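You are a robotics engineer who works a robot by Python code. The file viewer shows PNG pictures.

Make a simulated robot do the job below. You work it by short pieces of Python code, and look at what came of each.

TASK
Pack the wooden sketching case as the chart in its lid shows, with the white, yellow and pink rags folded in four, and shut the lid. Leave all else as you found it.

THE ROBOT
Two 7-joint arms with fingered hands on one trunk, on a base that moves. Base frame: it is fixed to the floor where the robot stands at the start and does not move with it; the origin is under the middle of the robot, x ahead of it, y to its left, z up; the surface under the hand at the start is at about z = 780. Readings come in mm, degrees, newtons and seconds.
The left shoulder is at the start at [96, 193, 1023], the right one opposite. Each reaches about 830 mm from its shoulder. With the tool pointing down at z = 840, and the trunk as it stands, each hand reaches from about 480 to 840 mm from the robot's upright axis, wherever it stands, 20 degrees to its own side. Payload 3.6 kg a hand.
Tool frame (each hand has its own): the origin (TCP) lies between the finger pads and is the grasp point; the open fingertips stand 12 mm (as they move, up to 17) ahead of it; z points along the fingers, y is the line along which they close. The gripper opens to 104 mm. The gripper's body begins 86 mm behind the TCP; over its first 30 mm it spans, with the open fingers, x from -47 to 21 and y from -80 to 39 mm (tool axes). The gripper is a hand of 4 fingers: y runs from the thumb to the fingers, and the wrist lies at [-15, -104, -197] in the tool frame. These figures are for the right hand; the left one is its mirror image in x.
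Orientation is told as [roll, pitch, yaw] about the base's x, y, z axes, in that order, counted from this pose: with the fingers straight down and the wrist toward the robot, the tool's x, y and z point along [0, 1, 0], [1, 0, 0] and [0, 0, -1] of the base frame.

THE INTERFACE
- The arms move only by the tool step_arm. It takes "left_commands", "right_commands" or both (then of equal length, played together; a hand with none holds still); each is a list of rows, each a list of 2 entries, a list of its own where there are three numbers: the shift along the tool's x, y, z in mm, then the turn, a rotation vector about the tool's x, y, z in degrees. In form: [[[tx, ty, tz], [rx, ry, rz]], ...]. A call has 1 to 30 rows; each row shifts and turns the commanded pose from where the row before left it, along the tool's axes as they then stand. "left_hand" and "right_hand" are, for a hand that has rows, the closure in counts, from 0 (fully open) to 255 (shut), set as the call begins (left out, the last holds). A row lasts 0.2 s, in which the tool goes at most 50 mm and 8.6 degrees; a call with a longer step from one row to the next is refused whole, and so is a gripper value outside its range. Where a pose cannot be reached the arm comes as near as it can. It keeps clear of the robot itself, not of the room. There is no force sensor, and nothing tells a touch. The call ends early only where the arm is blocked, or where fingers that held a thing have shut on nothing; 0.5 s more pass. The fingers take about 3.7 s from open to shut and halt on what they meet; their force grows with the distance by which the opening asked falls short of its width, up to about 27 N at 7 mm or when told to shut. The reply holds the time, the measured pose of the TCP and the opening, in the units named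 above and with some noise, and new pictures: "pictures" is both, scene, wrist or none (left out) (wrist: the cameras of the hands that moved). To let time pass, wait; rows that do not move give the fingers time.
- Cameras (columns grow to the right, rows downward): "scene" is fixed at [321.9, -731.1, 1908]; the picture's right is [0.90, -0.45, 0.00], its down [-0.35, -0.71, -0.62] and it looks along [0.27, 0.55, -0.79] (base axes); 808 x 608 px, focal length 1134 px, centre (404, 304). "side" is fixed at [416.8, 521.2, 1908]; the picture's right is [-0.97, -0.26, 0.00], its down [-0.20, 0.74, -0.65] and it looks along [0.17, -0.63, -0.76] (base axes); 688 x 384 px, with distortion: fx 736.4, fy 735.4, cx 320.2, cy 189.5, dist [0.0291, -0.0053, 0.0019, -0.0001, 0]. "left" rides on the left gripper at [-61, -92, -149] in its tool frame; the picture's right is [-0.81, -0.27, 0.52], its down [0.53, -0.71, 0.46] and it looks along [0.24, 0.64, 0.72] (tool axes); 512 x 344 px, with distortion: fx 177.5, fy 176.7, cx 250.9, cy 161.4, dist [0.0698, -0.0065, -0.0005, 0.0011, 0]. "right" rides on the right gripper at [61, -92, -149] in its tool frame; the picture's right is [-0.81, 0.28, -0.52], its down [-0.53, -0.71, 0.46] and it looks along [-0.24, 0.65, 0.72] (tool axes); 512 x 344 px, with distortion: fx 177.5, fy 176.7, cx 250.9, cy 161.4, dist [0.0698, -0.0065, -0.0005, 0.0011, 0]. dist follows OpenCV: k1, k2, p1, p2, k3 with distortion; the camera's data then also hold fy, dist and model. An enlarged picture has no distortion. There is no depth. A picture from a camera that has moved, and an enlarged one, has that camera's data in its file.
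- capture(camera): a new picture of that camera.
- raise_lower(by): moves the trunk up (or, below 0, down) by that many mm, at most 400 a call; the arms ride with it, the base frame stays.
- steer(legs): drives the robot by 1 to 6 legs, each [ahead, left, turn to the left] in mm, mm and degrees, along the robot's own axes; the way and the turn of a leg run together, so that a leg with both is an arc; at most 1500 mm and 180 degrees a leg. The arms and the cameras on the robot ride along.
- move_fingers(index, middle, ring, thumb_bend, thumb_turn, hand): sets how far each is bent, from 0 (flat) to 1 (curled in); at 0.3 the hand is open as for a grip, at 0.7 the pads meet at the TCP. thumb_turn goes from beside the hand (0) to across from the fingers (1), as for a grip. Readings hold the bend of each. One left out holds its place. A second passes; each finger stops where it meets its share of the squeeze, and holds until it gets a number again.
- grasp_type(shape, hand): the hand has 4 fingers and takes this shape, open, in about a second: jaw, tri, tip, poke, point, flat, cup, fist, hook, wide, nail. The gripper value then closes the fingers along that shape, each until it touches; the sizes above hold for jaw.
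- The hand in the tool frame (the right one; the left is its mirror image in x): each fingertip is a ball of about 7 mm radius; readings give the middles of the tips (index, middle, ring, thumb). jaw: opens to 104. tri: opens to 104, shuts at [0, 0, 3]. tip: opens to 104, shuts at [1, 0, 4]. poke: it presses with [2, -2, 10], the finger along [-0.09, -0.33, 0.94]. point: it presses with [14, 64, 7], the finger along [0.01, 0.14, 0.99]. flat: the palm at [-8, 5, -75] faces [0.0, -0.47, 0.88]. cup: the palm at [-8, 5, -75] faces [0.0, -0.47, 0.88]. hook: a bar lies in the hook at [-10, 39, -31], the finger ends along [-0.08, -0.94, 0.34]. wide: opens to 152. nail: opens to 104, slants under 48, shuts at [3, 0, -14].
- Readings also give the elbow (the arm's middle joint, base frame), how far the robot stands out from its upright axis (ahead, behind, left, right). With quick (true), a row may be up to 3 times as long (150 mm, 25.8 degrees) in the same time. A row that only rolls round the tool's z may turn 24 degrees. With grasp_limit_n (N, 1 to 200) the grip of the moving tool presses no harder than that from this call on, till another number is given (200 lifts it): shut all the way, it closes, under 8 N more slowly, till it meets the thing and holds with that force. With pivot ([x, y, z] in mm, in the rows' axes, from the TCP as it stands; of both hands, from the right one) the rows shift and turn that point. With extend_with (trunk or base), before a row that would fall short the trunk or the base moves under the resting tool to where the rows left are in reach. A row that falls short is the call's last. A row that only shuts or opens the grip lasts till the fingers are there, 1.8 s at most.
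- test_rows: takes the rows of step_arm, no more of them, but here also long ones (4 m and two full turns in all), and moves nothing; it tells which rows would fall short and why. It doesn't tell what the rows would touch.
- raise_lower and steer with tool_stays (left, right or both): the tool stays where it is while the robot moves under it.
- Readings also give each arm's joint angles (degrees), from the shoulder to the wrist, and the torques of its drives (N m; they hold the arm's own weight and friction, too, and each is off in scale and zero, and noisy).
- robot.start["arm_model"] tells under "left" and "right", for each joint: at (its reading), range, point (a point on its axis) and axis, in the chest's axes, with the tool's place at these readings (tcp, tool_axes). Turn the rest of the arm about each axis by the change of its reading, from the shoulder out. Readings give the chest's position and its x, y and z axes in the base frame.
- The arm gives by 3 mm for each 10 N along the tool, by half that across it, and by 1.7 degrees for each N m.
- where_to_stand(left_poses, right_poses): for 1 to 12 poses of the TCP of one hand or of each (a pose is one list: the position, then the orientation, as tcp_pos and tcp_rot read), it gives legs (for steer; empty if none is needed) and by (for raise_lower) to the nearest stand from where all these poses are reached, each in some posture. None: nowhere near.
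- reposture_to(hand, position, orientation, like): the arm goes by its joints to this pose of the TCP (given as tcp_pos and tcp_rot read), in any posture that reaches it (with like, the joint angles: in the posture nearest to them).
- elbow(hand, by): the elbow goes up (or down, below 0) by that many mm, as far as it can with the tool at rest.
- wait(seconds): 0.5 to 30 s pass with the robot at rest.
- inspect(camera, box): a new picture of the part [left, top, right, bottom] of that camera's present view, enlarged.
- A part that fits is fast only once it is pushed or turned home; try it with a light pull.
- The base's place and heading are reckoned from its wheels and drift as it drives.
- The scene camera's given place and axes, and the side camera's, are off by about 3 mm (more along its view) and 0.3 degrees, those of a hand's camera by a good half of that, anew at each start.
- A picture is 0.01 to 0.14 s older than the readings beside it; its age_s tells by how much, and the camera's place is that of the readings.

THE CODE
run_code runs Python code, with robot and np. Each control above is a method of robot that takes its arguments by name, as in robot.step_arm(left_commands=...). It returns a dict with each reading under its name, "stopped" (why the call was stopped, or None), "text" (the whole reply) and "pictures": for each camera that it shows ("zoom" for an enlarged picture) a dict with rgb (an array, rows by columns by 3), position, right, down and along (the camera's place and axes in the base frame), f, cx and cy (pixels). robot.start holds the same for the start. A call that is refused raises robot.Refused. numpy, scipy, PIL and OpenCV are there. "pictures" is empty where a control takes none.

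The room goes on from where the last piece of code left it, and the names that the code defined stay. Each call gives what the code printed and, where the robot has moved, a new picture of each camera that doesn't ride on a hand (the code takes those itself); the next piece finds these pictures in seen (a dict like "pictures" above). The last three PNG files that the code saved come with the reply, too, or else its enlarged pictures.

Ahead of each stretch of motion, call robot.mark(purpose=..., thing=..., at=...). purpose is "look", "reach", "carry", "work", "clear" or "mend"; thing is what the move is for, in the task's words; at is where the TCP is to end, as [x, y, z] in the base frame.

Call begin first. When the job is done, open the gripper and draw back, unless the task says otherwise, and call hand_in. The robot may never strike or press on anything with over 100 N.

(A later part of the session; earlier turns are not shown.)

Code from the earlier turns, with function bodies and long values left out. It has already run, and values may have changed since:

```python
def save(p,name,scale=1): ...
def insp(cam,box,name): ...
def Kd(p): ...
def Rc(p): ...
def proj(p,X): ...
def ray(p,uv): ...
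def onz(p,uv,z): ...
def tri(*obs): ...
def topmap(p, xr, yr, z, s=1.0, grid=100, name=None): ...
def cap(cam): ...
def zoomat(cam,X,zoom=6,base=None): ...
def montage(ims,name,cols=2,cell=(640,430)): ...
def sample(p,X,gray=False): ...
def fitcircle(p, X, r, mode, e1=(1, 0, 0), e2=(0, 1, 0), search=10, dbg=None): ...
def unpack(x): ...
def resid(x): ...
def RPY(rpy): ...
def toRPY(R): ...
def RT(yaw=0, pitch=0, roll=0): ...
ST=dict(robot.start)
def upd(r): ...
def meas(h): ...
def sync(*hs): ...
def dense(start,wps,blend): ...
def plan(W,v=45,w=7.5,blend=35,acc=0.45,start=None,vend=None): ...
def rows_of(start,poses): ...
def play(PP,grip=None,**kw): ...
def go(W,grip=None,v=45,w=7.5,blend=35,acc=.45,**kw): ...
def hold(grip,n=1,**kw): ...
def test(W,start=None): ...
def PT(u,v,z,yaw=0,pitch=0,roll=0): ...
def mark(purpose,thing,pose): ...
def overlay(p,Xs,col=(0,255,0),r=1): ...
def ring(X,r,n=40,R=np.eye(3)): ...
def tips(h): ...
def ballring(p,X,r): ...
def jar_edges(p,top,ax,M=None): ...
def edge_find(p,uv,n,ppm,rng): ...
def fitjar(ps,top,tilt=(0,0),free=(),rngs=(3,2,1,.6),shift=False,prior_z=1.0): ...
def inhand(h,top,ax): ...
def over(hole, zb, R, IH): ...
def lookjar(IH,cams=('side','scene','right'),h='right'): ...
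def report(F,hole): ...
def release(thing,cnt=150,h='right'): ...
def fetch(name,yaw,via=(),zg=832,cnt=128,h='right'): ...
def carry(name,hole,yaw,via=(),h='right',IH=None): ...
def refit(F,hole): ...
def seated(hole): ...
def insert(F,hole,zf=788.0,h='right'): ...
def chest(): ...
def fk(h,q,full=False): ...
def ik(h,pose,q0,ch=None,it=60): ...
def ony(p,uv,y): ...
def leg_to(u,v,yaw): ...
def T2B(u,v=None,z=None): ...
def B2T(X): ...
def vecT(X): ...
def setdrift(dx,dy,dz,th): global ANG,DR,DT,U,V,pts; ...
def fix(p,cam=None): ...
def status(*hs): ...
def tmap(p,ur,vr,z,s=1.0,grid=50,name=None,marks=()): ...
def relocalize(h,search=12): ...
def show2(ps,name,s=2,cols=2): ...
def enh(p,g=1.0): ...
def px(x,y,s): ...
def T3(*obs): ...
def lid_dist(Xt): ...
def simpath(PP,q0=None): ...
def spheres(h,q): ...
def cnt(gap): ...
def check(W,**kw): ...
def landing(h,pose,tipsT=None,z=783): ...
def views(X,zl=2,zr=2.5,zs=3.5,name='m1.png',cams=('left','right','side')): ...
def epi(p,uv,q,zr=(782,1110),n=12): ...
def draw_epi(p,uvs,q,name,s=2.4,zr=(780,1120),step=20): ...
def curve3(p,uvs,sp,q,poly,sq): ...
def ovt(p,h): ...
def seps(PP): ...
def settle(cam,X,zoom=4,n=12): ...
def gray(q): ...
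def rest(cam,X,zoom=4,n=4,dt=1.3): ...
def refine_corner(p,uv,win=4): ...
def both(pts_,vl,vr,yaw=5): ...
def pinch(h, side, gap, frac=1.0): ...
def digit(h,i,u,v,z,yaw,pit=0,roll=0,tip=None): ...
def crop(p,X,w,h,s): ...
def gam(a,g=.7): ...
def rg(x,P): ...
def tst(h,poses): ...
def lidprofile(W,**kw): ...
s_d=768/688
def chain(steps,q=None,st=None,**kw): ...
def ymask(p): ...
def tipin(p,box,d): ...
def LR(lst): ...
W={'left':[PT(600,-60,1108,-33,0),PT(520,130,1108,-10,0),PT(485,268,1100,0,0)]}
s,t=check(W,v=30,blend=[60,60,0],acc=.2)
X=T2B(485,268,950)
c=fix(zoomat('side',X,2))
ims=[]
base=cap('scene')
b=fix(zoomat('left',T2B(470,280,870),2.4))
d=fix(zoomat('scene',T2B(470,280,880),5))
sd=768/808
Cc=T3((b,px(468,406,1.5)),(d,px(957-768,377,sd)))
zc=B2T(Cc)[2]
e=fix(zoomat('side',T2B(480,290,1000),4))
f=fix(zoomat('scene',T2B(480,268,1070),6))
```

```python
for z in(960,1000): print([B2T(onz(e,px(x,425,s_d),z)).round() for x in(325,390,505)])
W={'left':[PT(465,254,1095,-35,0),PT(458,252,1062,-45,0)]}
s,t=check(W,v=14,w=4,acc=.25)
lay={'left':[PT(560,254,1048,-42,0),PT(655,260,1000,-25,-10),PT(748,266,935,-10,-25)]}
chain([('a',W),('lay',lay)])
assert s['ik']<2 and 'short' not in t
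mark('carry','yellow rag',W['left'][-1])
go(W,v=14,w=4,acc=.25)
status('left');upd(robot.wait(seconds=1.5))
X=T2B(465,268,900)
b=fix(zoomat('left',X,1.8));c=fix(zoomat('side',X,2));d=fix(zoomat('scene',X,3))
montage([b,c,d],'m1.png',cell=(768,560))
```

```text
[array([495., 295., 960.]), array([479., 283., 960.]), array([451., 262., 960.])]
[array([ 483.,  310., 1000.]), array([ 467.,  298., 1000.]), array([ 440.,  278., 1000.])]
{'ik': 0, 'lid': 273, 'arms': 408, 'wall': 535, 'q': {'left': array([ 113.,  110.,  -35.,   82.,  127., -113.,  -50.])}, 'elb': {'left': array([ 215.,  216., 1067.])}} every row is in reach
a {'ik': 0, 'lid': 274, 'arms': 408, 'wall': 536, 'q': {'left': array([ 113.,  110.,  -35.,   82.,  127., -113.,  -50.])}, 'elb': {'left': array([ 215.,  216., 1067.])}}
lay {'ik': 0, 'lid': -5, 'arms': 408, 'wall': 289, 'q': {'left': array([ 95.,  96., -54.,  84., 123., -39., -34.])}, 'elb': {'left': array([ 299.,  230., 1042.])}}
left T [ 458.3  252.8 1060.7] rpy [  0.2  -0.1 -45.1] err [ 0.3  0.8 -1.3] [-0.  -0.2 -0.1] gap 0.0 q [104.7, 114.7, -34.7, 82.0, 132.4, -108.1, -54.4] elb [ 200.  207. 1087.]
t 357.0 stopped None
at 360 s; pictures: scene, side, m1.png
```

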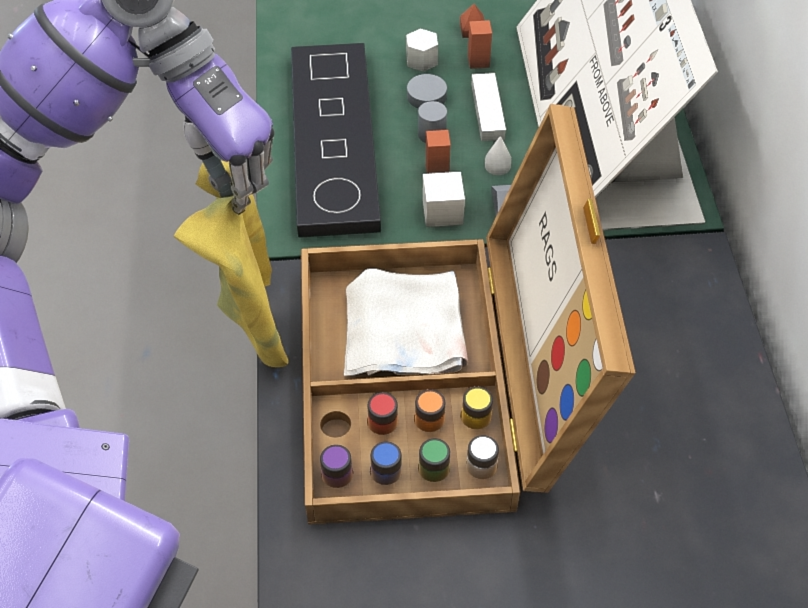

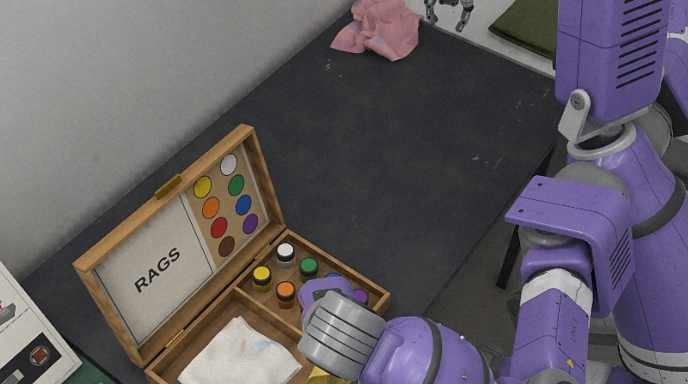

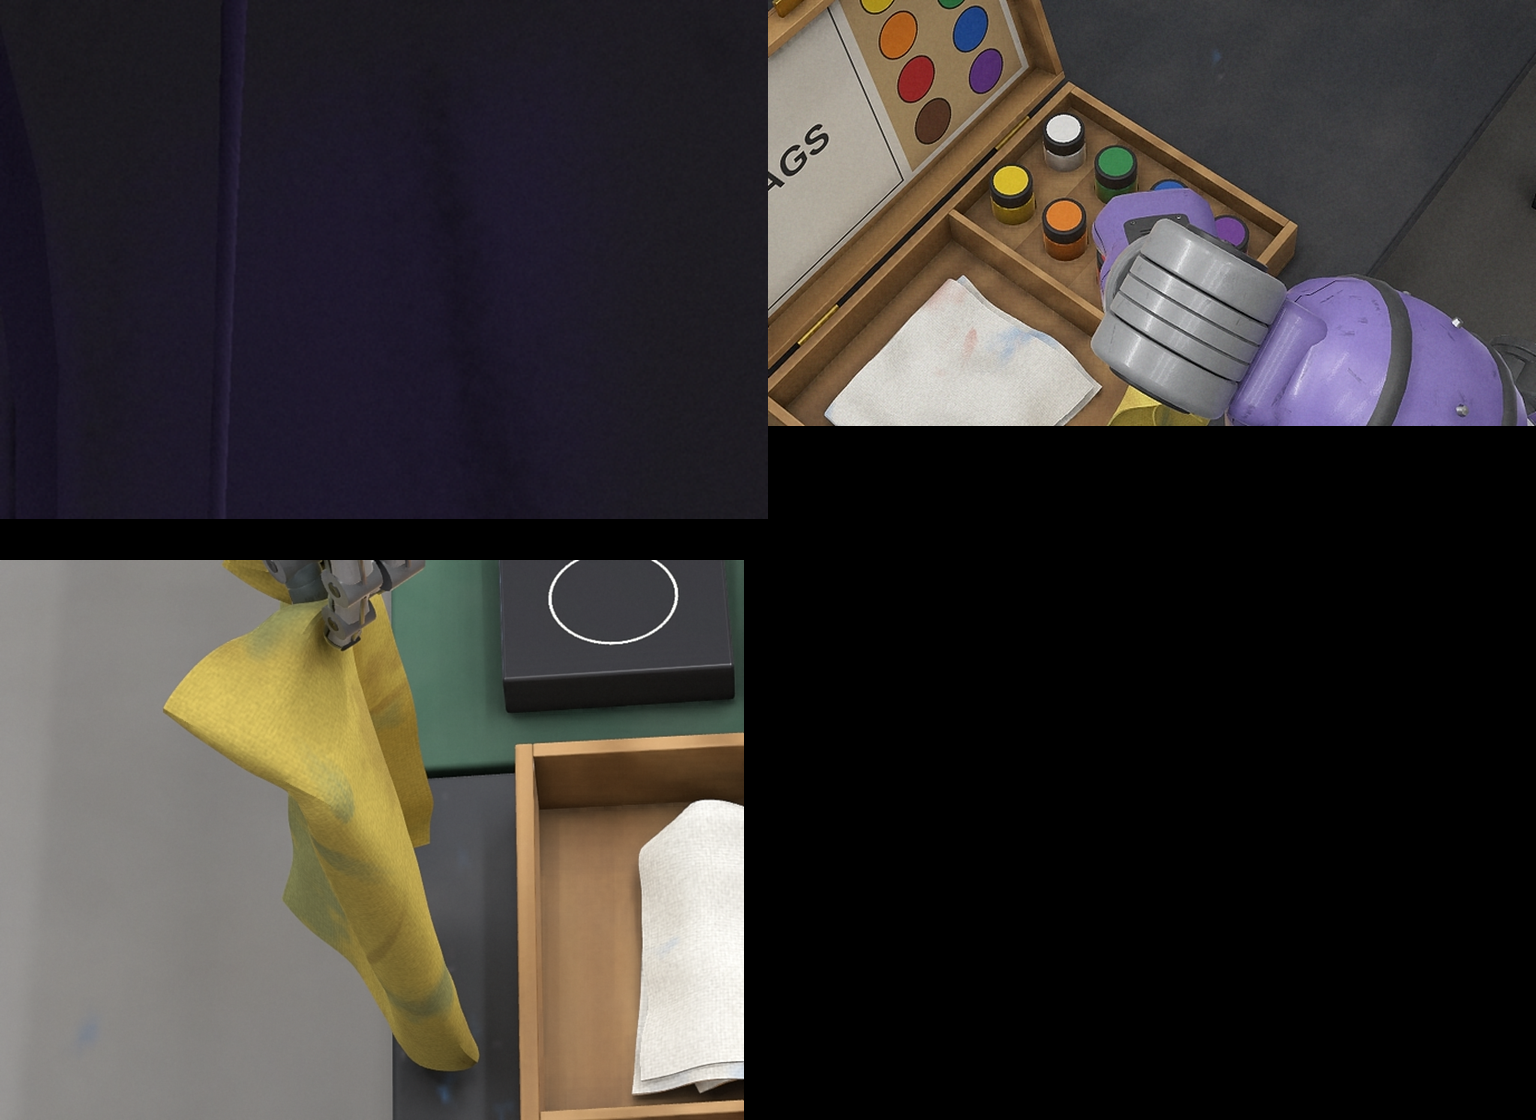

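```python
lay={'left':[PT(560,254,1048,-42,0),PT(655,260,1002,-27,-10),PT(742,265,938,-12,-25)]}
s,t=check(lay,v=22,blend=30,acc=.25);lidprofile(lay,v=22,blend=30,acc=.25)
assert s['ik']<2 and 'short' not in t and s['lid']>-6
mark('work','yellow rag',lay['left'][-1])
go(lay,v=22,blend=30,acc=.25)
status('left')
X=T2B(630,268,830)
b=fix(zoomat('left',T2B(620,268,800),1.6));d=fix(zoomat('scene',X,3.3))
montage([b,d],'m1.png',cell=(768,578))
```

```text
{'ik': 0, 'lid': 1, 'arms': 407, 'wall': 294, 'q': {'left': array([ 86.,  97., -46.,  84., 129., -39., -40.])}, 'elb': {'left': array([ 296.,  229., 1050.])}} every row is in reach
[(289, 19), (281, 19), (268, 19), (250, 19), (229, 19), (208, 19), (187, 19), (167, 19), (147, 19), (127, 19), (107, 19), (88, 19), (70, 19), (52, 19), (35, 19), (20, 19), (10, 19), (3, 19), (1, 19)]
left T [741.8 265.6 936.8] rpy [  0.  -25.1 -11.9] err [-0.2  0.6 -1.2] [-0.1 -0.1  0.1] gap 0.0 q [84.0, 97.8, -44.9, 83.6, 130.1, -38.7, -40.6] elb [ 295.  229. 1052.]
t 364.7 stopped None
at 365 s; pictures: scene, side, m1.png
```

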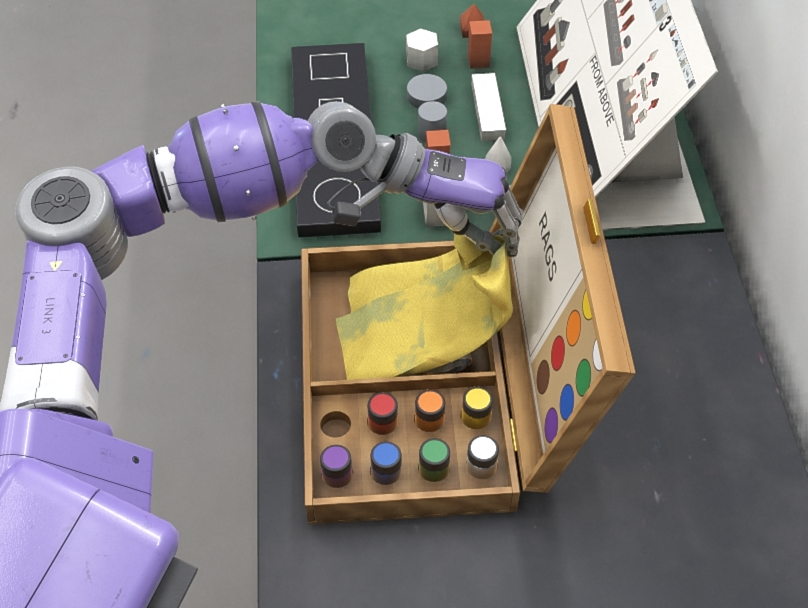

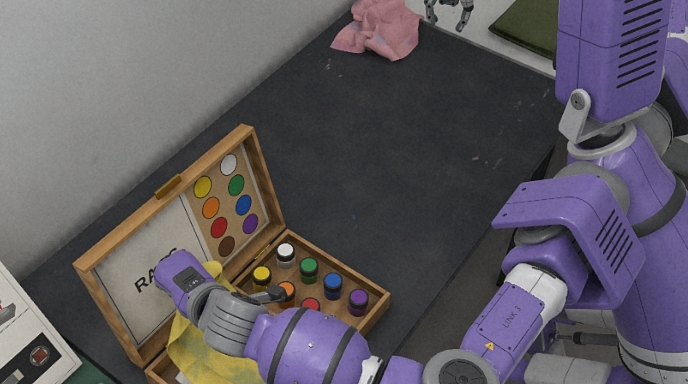

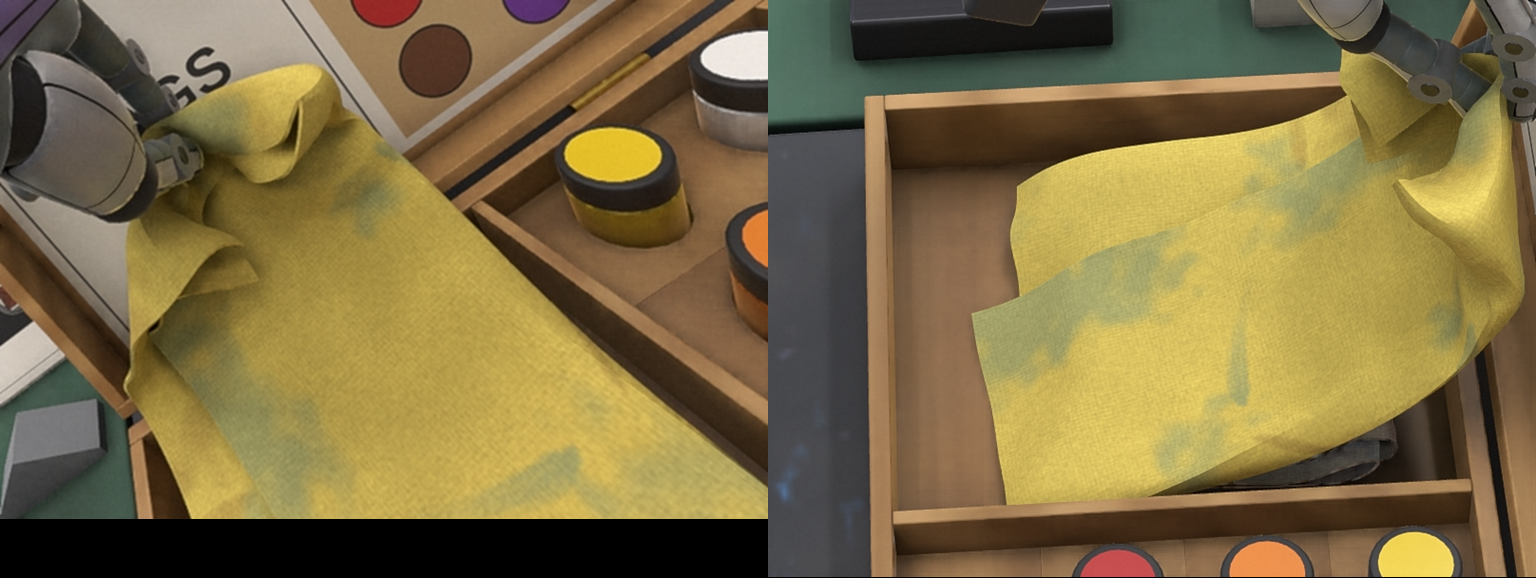

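```python
Wc={'left':[PT(680,262,1010,-22,-12),PT(630,250,1118,-30,0),PT(600,20,1122,-38,0),PT(625,-250,1105,-45,0),PT(640,-385,1075,-48,0)]}
s,t=check(Wc,v=[25,25,35,35,25],blend=[30,40,60,60,0],acc=.25)
lay={'left':[PT(675,-385,1035,-48,0),PT(750,-383,1000,-40,-5),PT(820,-380,955,-28,-15),PT(872,-378,918,-15,-22)]}
chain([('c',Wc),('lay',lay),('fix',{'right':[PT(700,-420,860,0,0,20),PT(700,-365,795,0,0,20),PT(700,-315,795,0,0,20)]})])
assert s['ik']<2 and 'short' not in t
mark('mend','yellow rag',Wc['left'][-1])
go(Wc,v=[25,25,35,35,25],blend=[30,40,60,60,0],acc=.25)
status('left');upd(robot.wait(seconds=1.5))
X=T2B(640,-385,900)
b=fix(zoomat('left',X,1.8));c=fix(zoomat('side',X,3));d=fix(zoomat('right',X,1.3));e=fix(zoomat('scene',T2B(620,268,800),3.3))
montage([b,c,d,e],'m1.png',cell=(768,520))
```

```text
{'ik': 0, 'lid': 4, 'arms': 143, 'wall': 296, 'q': {'left': array([158.,  16., -77.,  99.,  99., -76.,  42.])}, 'elb': {'left': array([ 559.,  -22., 1186.])}} every row is in reach
c {'ik': 0, 'lid': 9, 'arms': 143, 'wall': 300, 'q': {'left': array([157.,  16., -77.,  99.,  99., -77.,  42.])}, 'elb': {'left': array([ 559.,  -22., 1185.])}}
lay {'ik': 0, 'lid': 146, 'arms': 139, 'wall': 162, 'q': {'left': array([138.,  11., -98.,  87.,  44., -61.,  77.])}, 'elb': {'left': array([ 605.,  -51., 1081.])}}
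fix {'ik': 0, 'lid': 325, 'arms': 46, 'wall': 250, 'q': {'right': array([-31., 140.,  55., 130.,  43., -51., 118.])}, 'elb': {'right': array([ 542., -652., 1101.])}}
left T [ 639.3 -384.7 1074.2] rpy [ -0.2  -0.1 -47.8] err [-0.7  0.3 -0.8] [-0.2  0.2  0.2] gap 0.0 q [151.8, 14.9, -70.5, 99.6, 94.0, -82.4, 43.5] elb [ 574.  -29. 1162.]
t 372.3 stopped None
at 378 s; pictures: scene, side, m1.png
```

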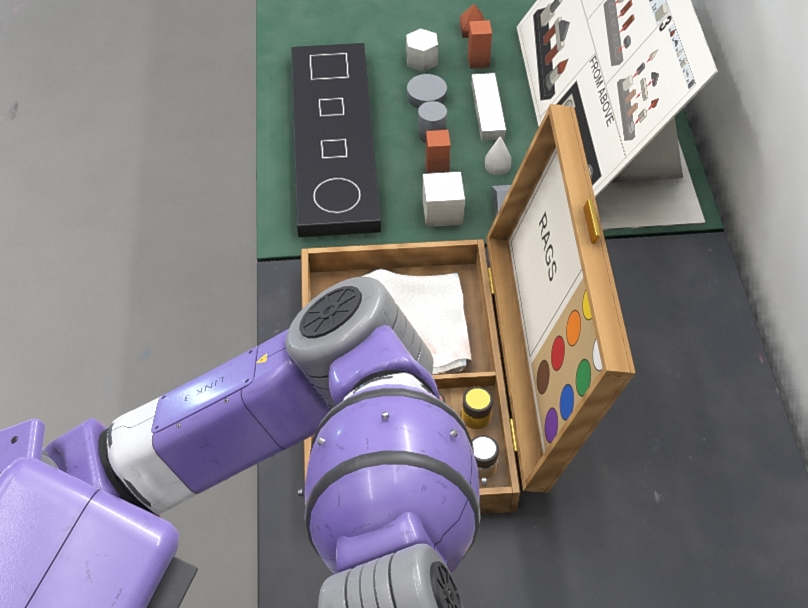

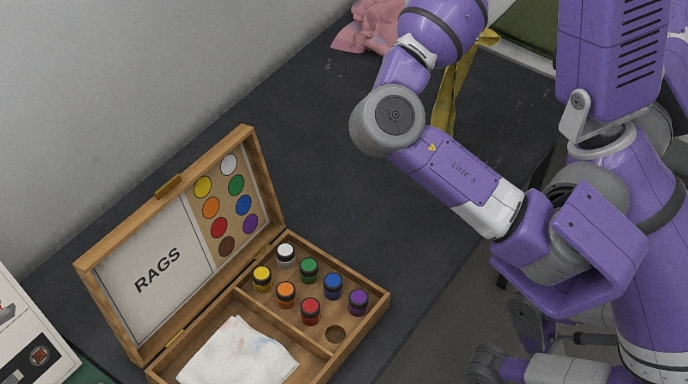

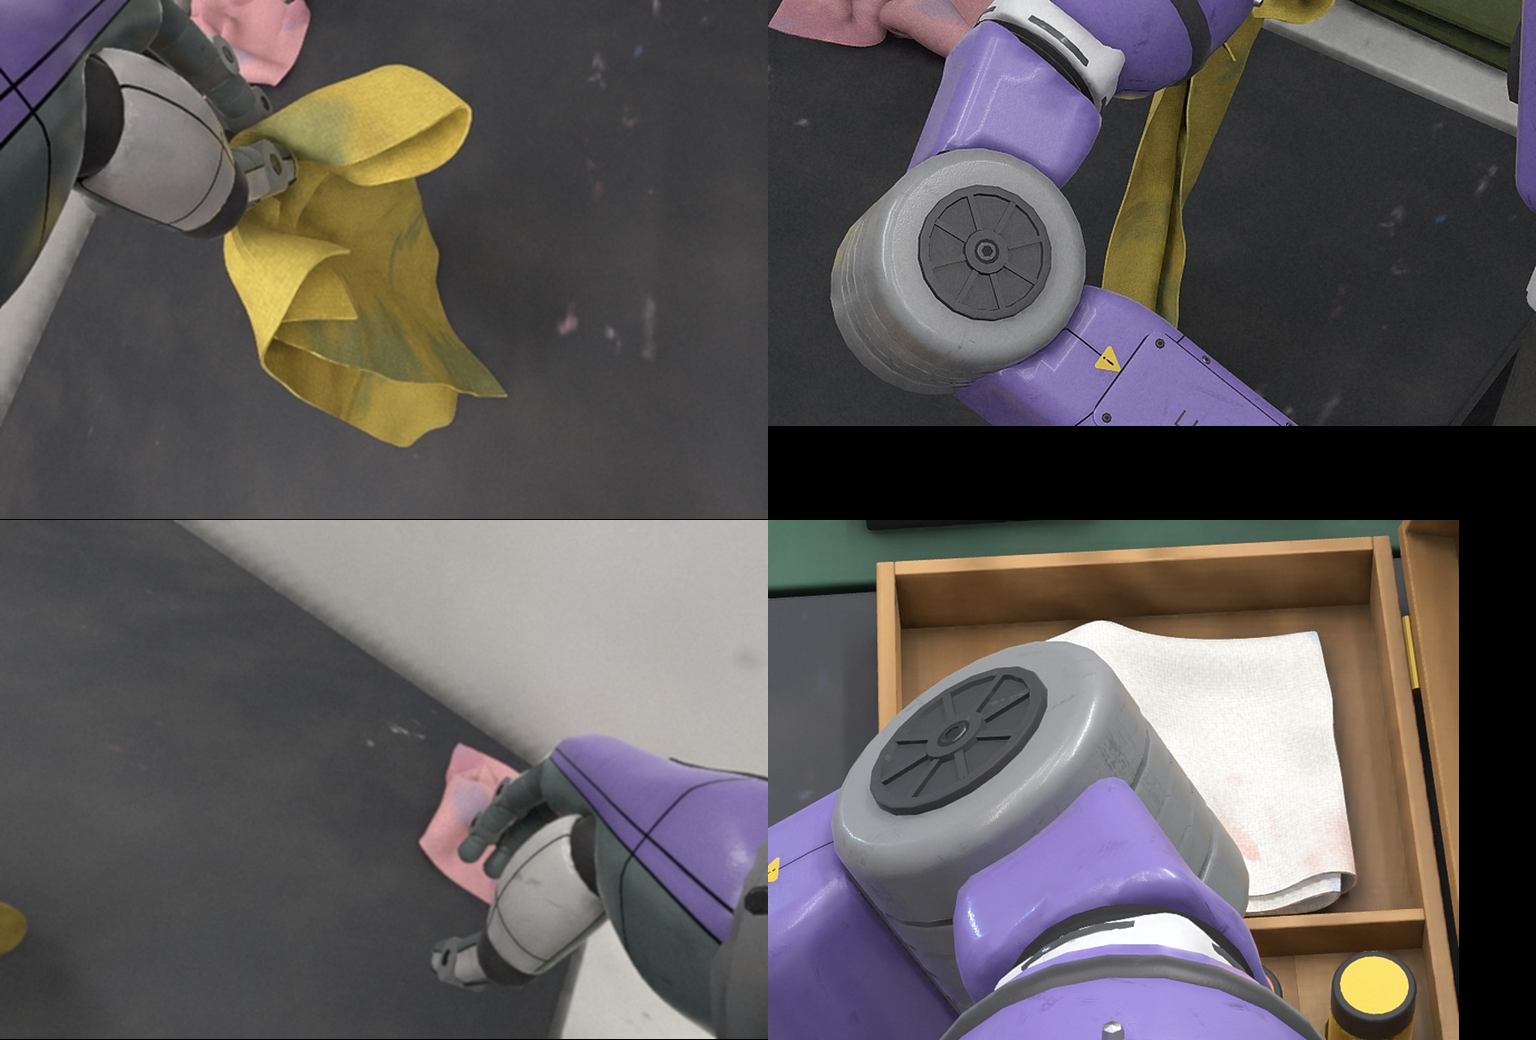

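```python
lay={'left':[PT(665,-388,1035,-54,0),PT(745,-382,1002,-50,-5),PT(818,-374,957,-36,-15),PT(868,-370,918,-18,-22)]}
s,t=check(lay,v=22,blend=25,acc=.25)
assert s['ik']<2 and 'short' not in t
mark('work','yellow rag',lay['left'][-1])
go(lay,v=22,blend=25,acc=.25)
status('left')
X=T2B(750,-370,790)
b=fix(zoomat('left',X,1.3));c=fix(zoomat('side',X,4));d=fix(zoomat('right',X,1.6))
montage([b,c,d,tmap(b,(640,900),(-500,-240),785,s=2)],'m1.png',cell=(768,520))
```

```text
{'ik': 0, 'lid': 126, 'arms': 134, 'wall': 166, 'q': {'left': array([130.,  14., -87.,  89.,  40., -65.,  68.])}, 'elb': {'left': array([ 607.,  -33., 1040.])}} every row is in reach
left T [ 867.1 -370.7  917.1] rpy [ -0.2 -22.1 -17.9] err [-0.9 -0.7 -0.9] [-0.2  0.  -0. ] gap 0.0 q [129.5, 14.3, -86.9, 89.5, 39.7, -64.5, 68.3] elb [ 607.  -33. 1040.]
t 385.6 stopped None
at 386 s; pictures: scene, side, m1.png
```

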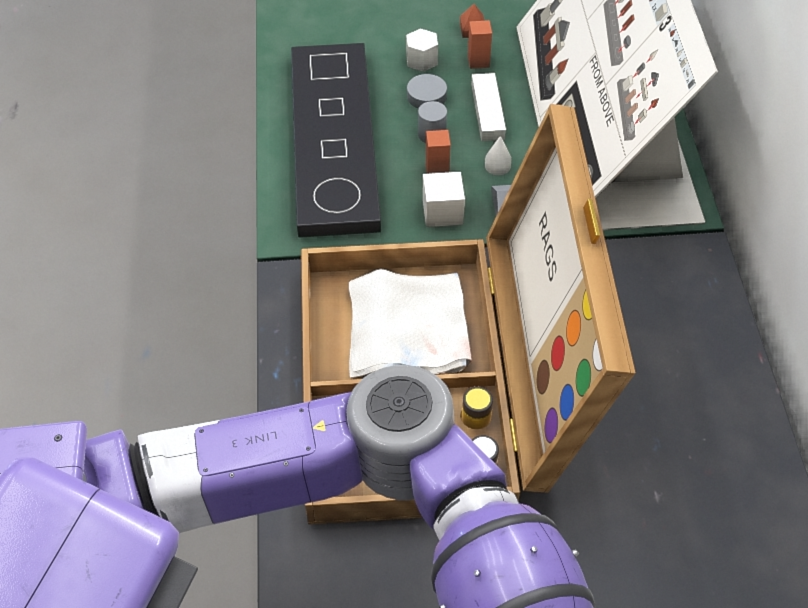

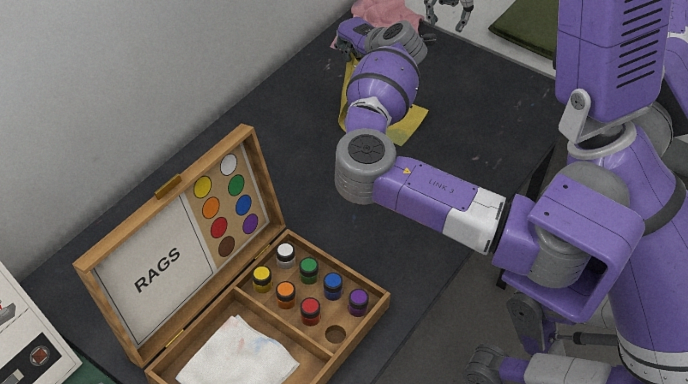

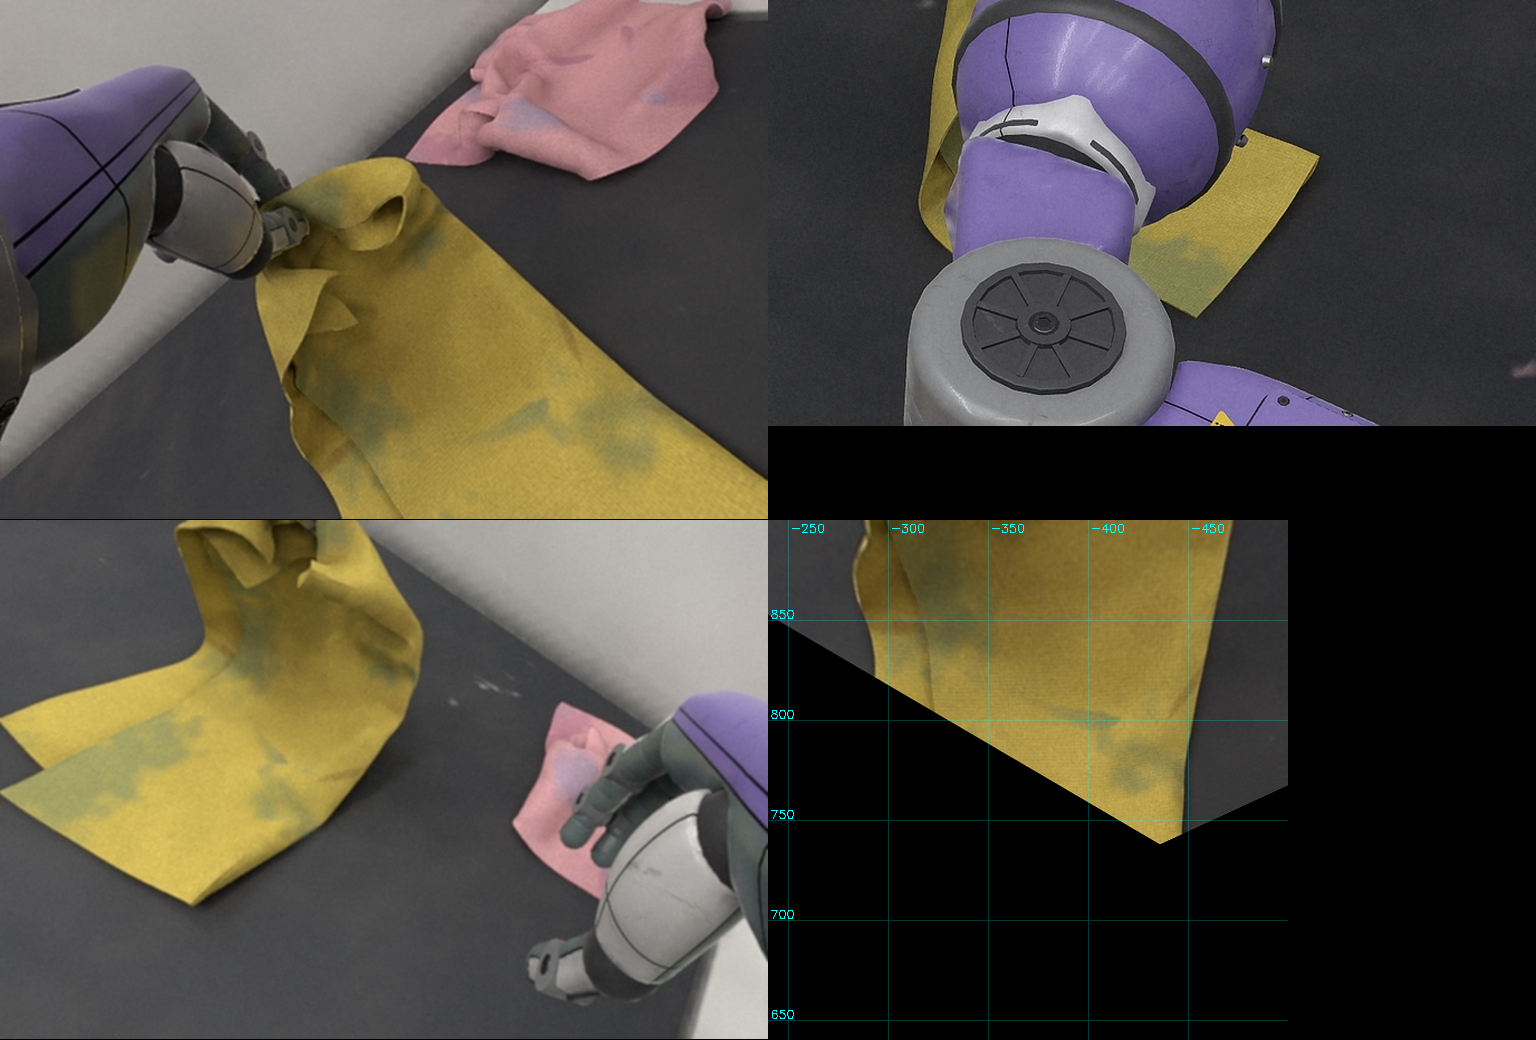

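```python
d=fix(cap('right'));d2=fix(zoomat('right',T2B(730,-360,785),1.3))
tmap(d2,(640,900),(-500,-240),784.5,s=3.5,name='t.png')
print(B2T(onz(c,px(1197-768,317,s_d),785)).round(1),B2T(onz(c,px(1319-768,157,s_d),786)).round(1))
print(ST['right_fingertips'])
```

```text
[ 700.9 -324.7  785.1] [ 711.5 -452.5  786.1]
[[8.6, 29.0, 3.7], [-9.1, 28.9, 3.7], [-25.8, -7.1, -56.3], [-0.1, -29.2, 3.6]]
at 386 s; pictures: t.png
```

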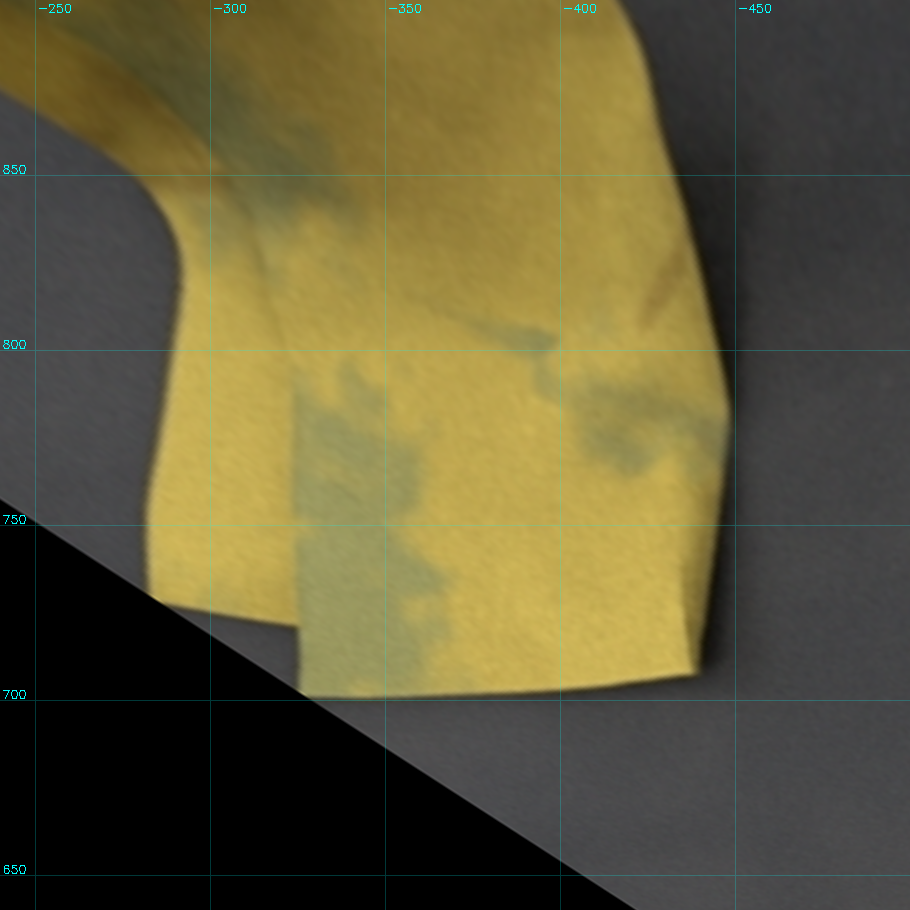

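```python
def rt(u,v,z): return digit('right',3,u,v,z,0,-20,15)
W={'right':[PT(725,-480,870,4,-12,14),rt(708,-345,815),rt(709,-335,788.3)]}
W2={'right':[rt(720,-312,788.8),rt(735,-294,789.3)]}
s,t=check({'right':W['right']+W2['right']},blend=[40,12,0.5,10,0])
assert s['ik']<2 and s['arms']>25 and 'short' not in t
mark('mend','yellow rag',W2['right'][-1])
go(W,v=[40,35,14],blend=[40,12,0])
print(B2T(tips('right')).round(1))
go(W2,v=12,blend=10)
status('right');print(B2T(tips('right')).round(1))
X=T2B(750,-350,790)
b=fix(zoomat('left',X,1.3));c=fix(zoomat('side',X,4));d=fix(zoomat('right',X,1.3))
montage([b,c,d,tmap(d,(640,900),(-500,-240),785,s=2)],'m1.png',cell=(768,520))
```

```text
{'ik': 0, 'lid': 297, 'arms': 49, 'wall': 251, 'q': {'right': array([-43., 145.,  62., 125.,  19., -67., 120.])}, 'elb': {'right': array([ 569., -625., 1056.])}} every row is in reach
[[ 763.  -327.   811.2]
 [ 764.5 -344.1  806.9]
 [ 712.4 -375.7  845.2]
 [ 709.1 -334.2  789.9]]
right T [ 761.3 -295.8  803.6] rpy [ 14.8 -20.   -0. ] err [ 0.1 -1.   1.1] [-0.2  0.1 -0.1] gap 44.9 q [-44.9, 144.2, 64.4, 125.4, 19.7, -67.6, 117.8] elb [ 568. -628. 1048.]
t 390.6 stopped None
[[ 789.1 -286.6  812.3]
 [ 790.5 -303.7  808. ]
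 [ 738.3 -335.1  846.2]
 [ 733.6 -294.5  790. ]]
at 391 s; pictures: scene, side, m1.png
```

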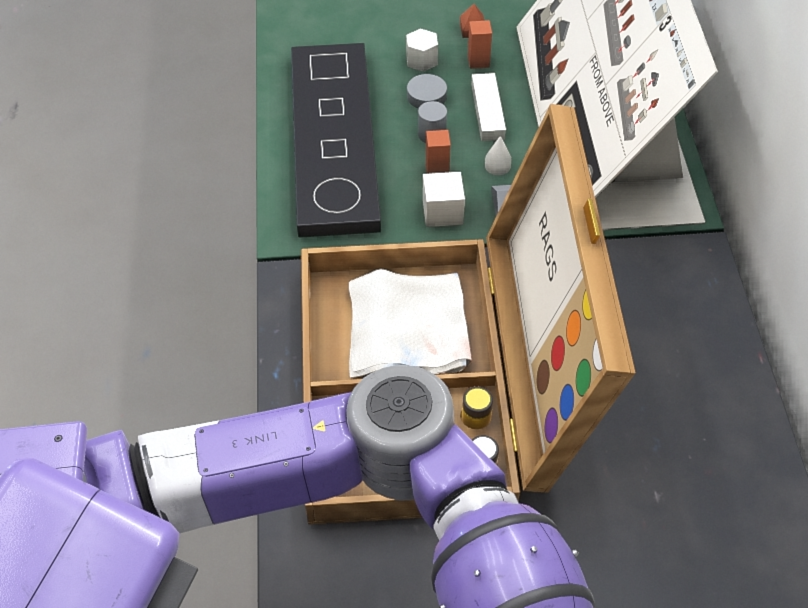

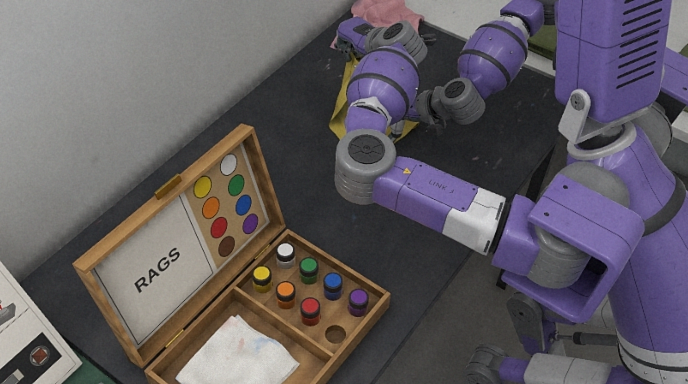

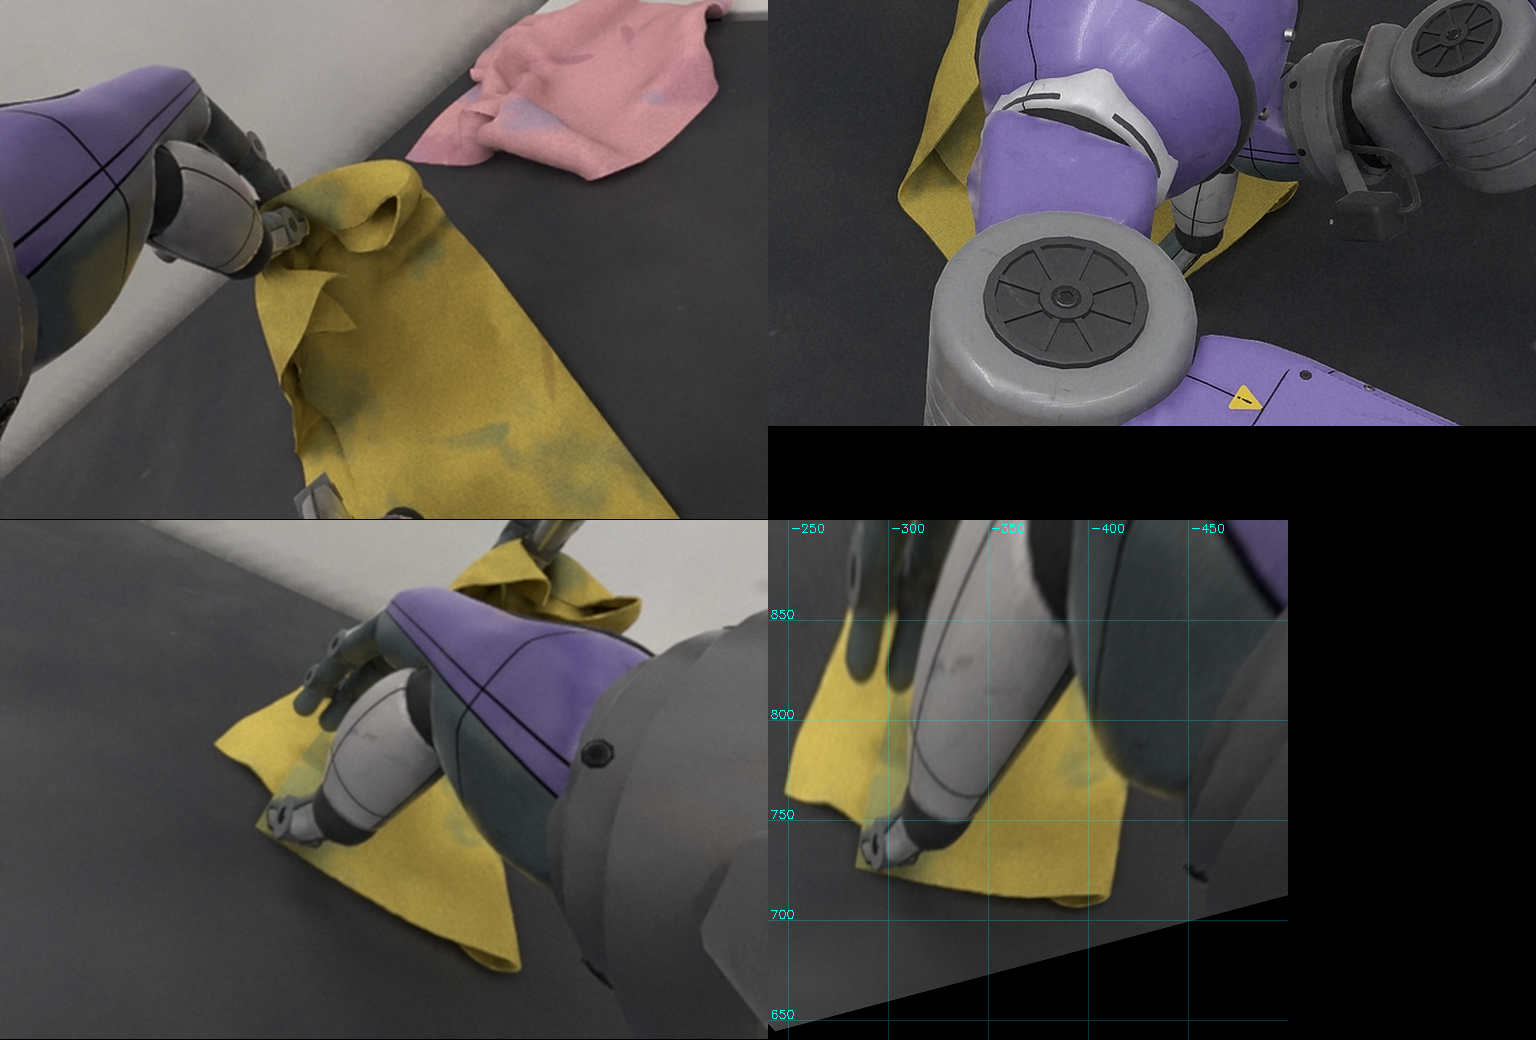

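```python
tT=[-0.3,-14.5,3.4]
def rt(u,v,z): return digit('right',3,u,v,z,0,-25,22,tip=tT)
W={'right':[PT(755,-300,822,0,-22,17),rt(756,-336,812),rt(757,-338,789.2)]}
W2={'right':[rt(778,-299,789.2)]}
s,t=check({'right':W['right']+W2['right']},blend=[8,10,0.5,0])
assert s['ik']<2 and s['arms']>20 and 'short' not in t
mark('mend','yellow rag',W2['right'][-1])
go({'right':W['right'][:1]},v=14)
go({'right':W['right'][1:]},{'right':cnt(15)},v=[14,10],blend=[8,0])
print(B2T(tips('right')).round(1))
d0=fix(zoomat('right',T2B(750,-330,790),1.5))
go(W2,v=10,blend=10)
status('right');print(B2T(tips('right')).round(1))
X=T2B(750,-330,790)
b=fix(zoomat('left',X,1.3));c=fix(zoomat('side',X,4));d=fix(zoomat('right',X,1.5))
montage([b,c,tmap(d0,(640,900),(-480,-200),785,s=2),tmap(d,(640,900),(-480,-200),785,s=2)],'m1.png',cell=(768,520))
```

```text
{'ik': 0, 'lid': 304, 'arms': 41, 'wall': 246, 'q': {'right': array([-50., 140.,  65., 121.,   6., -58., 122.])}, 'elb': {'right': array([ 556., -648., 1024.])}} every row is in reach
[[ 781.  -330.6  804.5]
 [ 783.6 -347.   800. ]
 [ 743.9 -385.3  834.9]
 [ 756.2 -338.2  790.2]]
right T [ 790.  -301.9  799.6] rpy [ 21.7 -25.1  -0.1] err [ 0.3 -1.9  1.3] [-0.3  0.  -0.3] gap 15.2 q [-49.8, 139.8, 64.6, 121.1, 6.5, -58.1, 122.2] elb [ 556. -649. 1025.]
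t 395.8 stopped None
[[ 802.6 -292.   804.9]
 [ 805.2 -308.4  800.4]
 [ 765.4 -346.6  835.4]
 [ 778.5 -300.3  790. ]]
at 396 s; pictures: scene, side, m1.png
```

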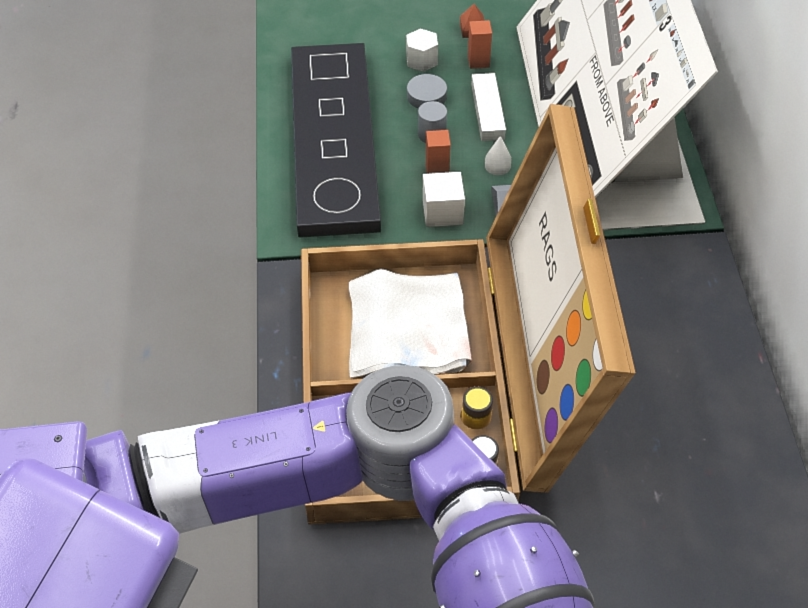

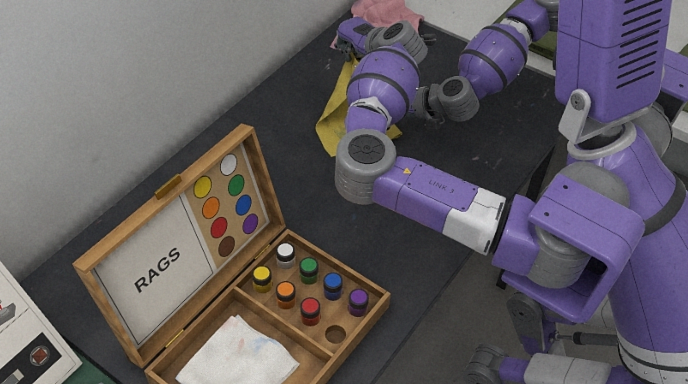

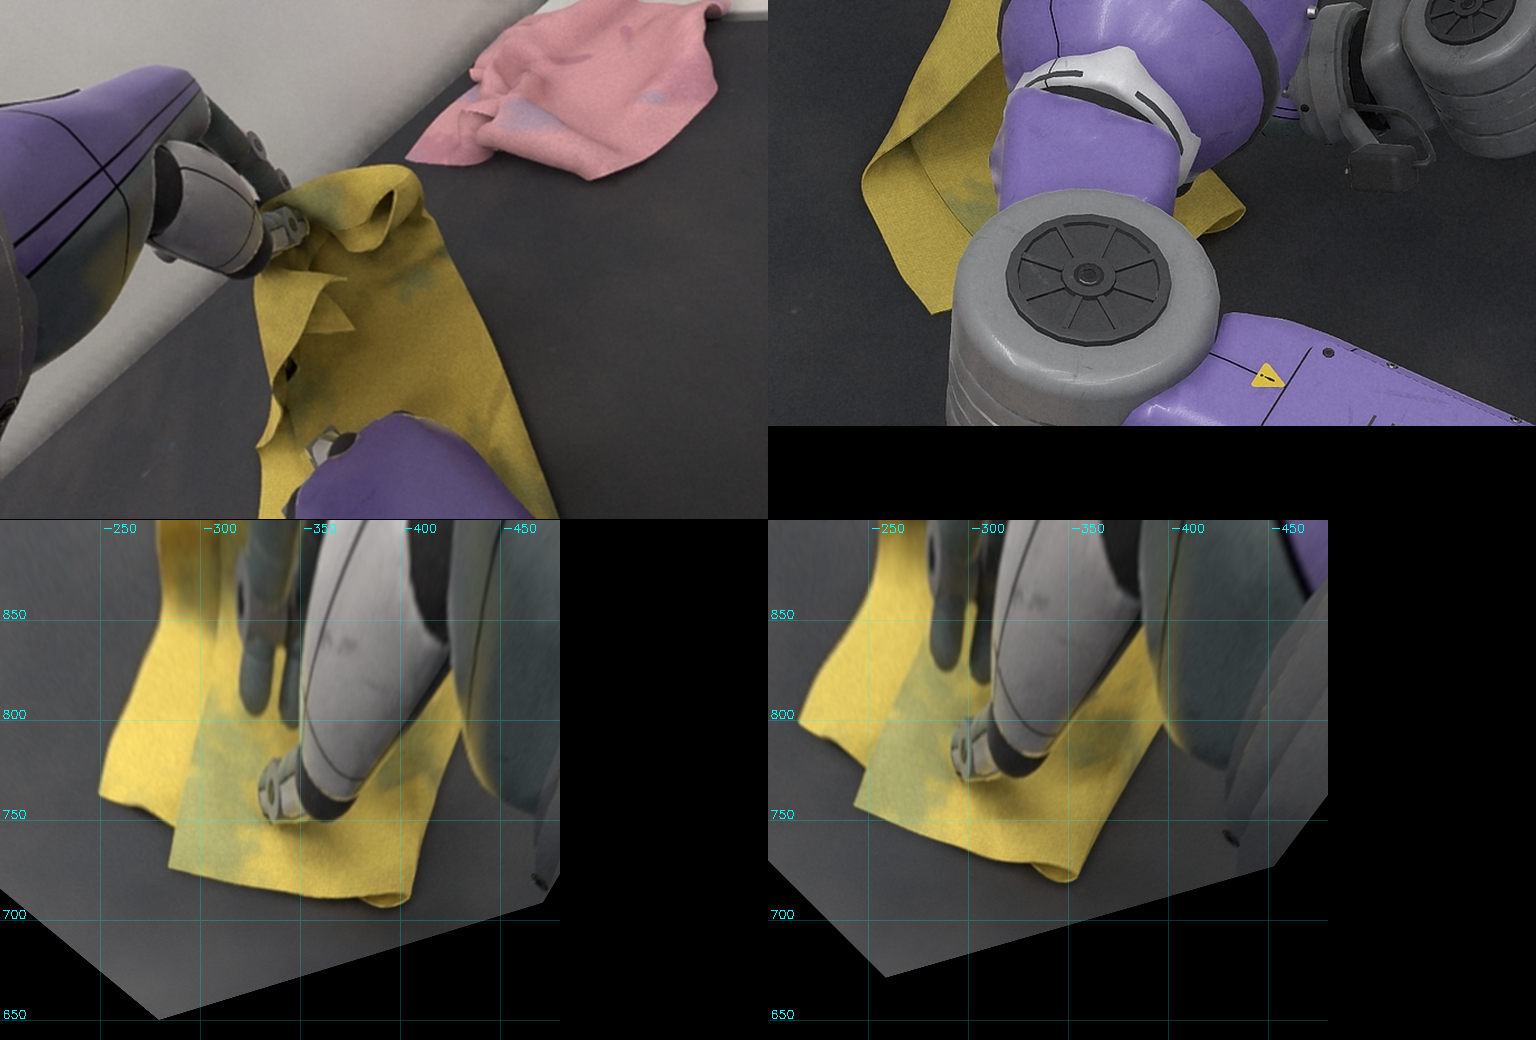

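```python
W={'right':[rt(745,-332,789.2),rt(706,-364,789.2),rt(706,-364,789.2)],
   'left':[PT(872,-376,912,-14,-20),PT(890,-382,880,-8,-17),PT(922,-385,806,-5,-15)]}
s,t=check(W,v=18,blend=15)
PP=plan(W,v=18,blend=15);seps(PP)
chain([('lay',W),('stroke',{'left':[PT(950,-387,804,-5,-16),PT(1005,-392,802,-5,-18)]})]);
```

```text
{'ik': 0, 'lid': 127, 'arms': 49, 'wall': 107, 'q': {'right': array([-50., 123.,  60., 138.,  -2., -59., 121.]), 'left': array([121.,  -1., -92.,  60.,  38., -61.,  71.])}, 'elb': {'right': array([ 491., -716., 1020.]), 'left': array([ 608., -119.,  991.])}} every row is in reach
separation [159 161 164 169 175 185 191 193 196 200 204 205]
lay {'ik': 0, 'lid': 128, 'arms': 51, 'wall': 108, 'q': {'right': array([-49., 123.,  60., 138.,  -2., -59., 121.]), 'left': array([121.,  -1., -92.,  60.,  38., -61.,  71.])}, 'elb': {'right': array([ 491., -716., 1020.]), 'left': array([ 608., -119.,  991.])}}
stroke {'ik': np.float64(13.2), 'lid': 162, 'arms': 46, 'wall': 37, 'q': {'left': array([119., -21., -90.,  12.,  47., -37.,  50.])}, 'elb': {'left': array([ 577., -221.,  986.])}}
at 396 s; pictures: scene, side
```

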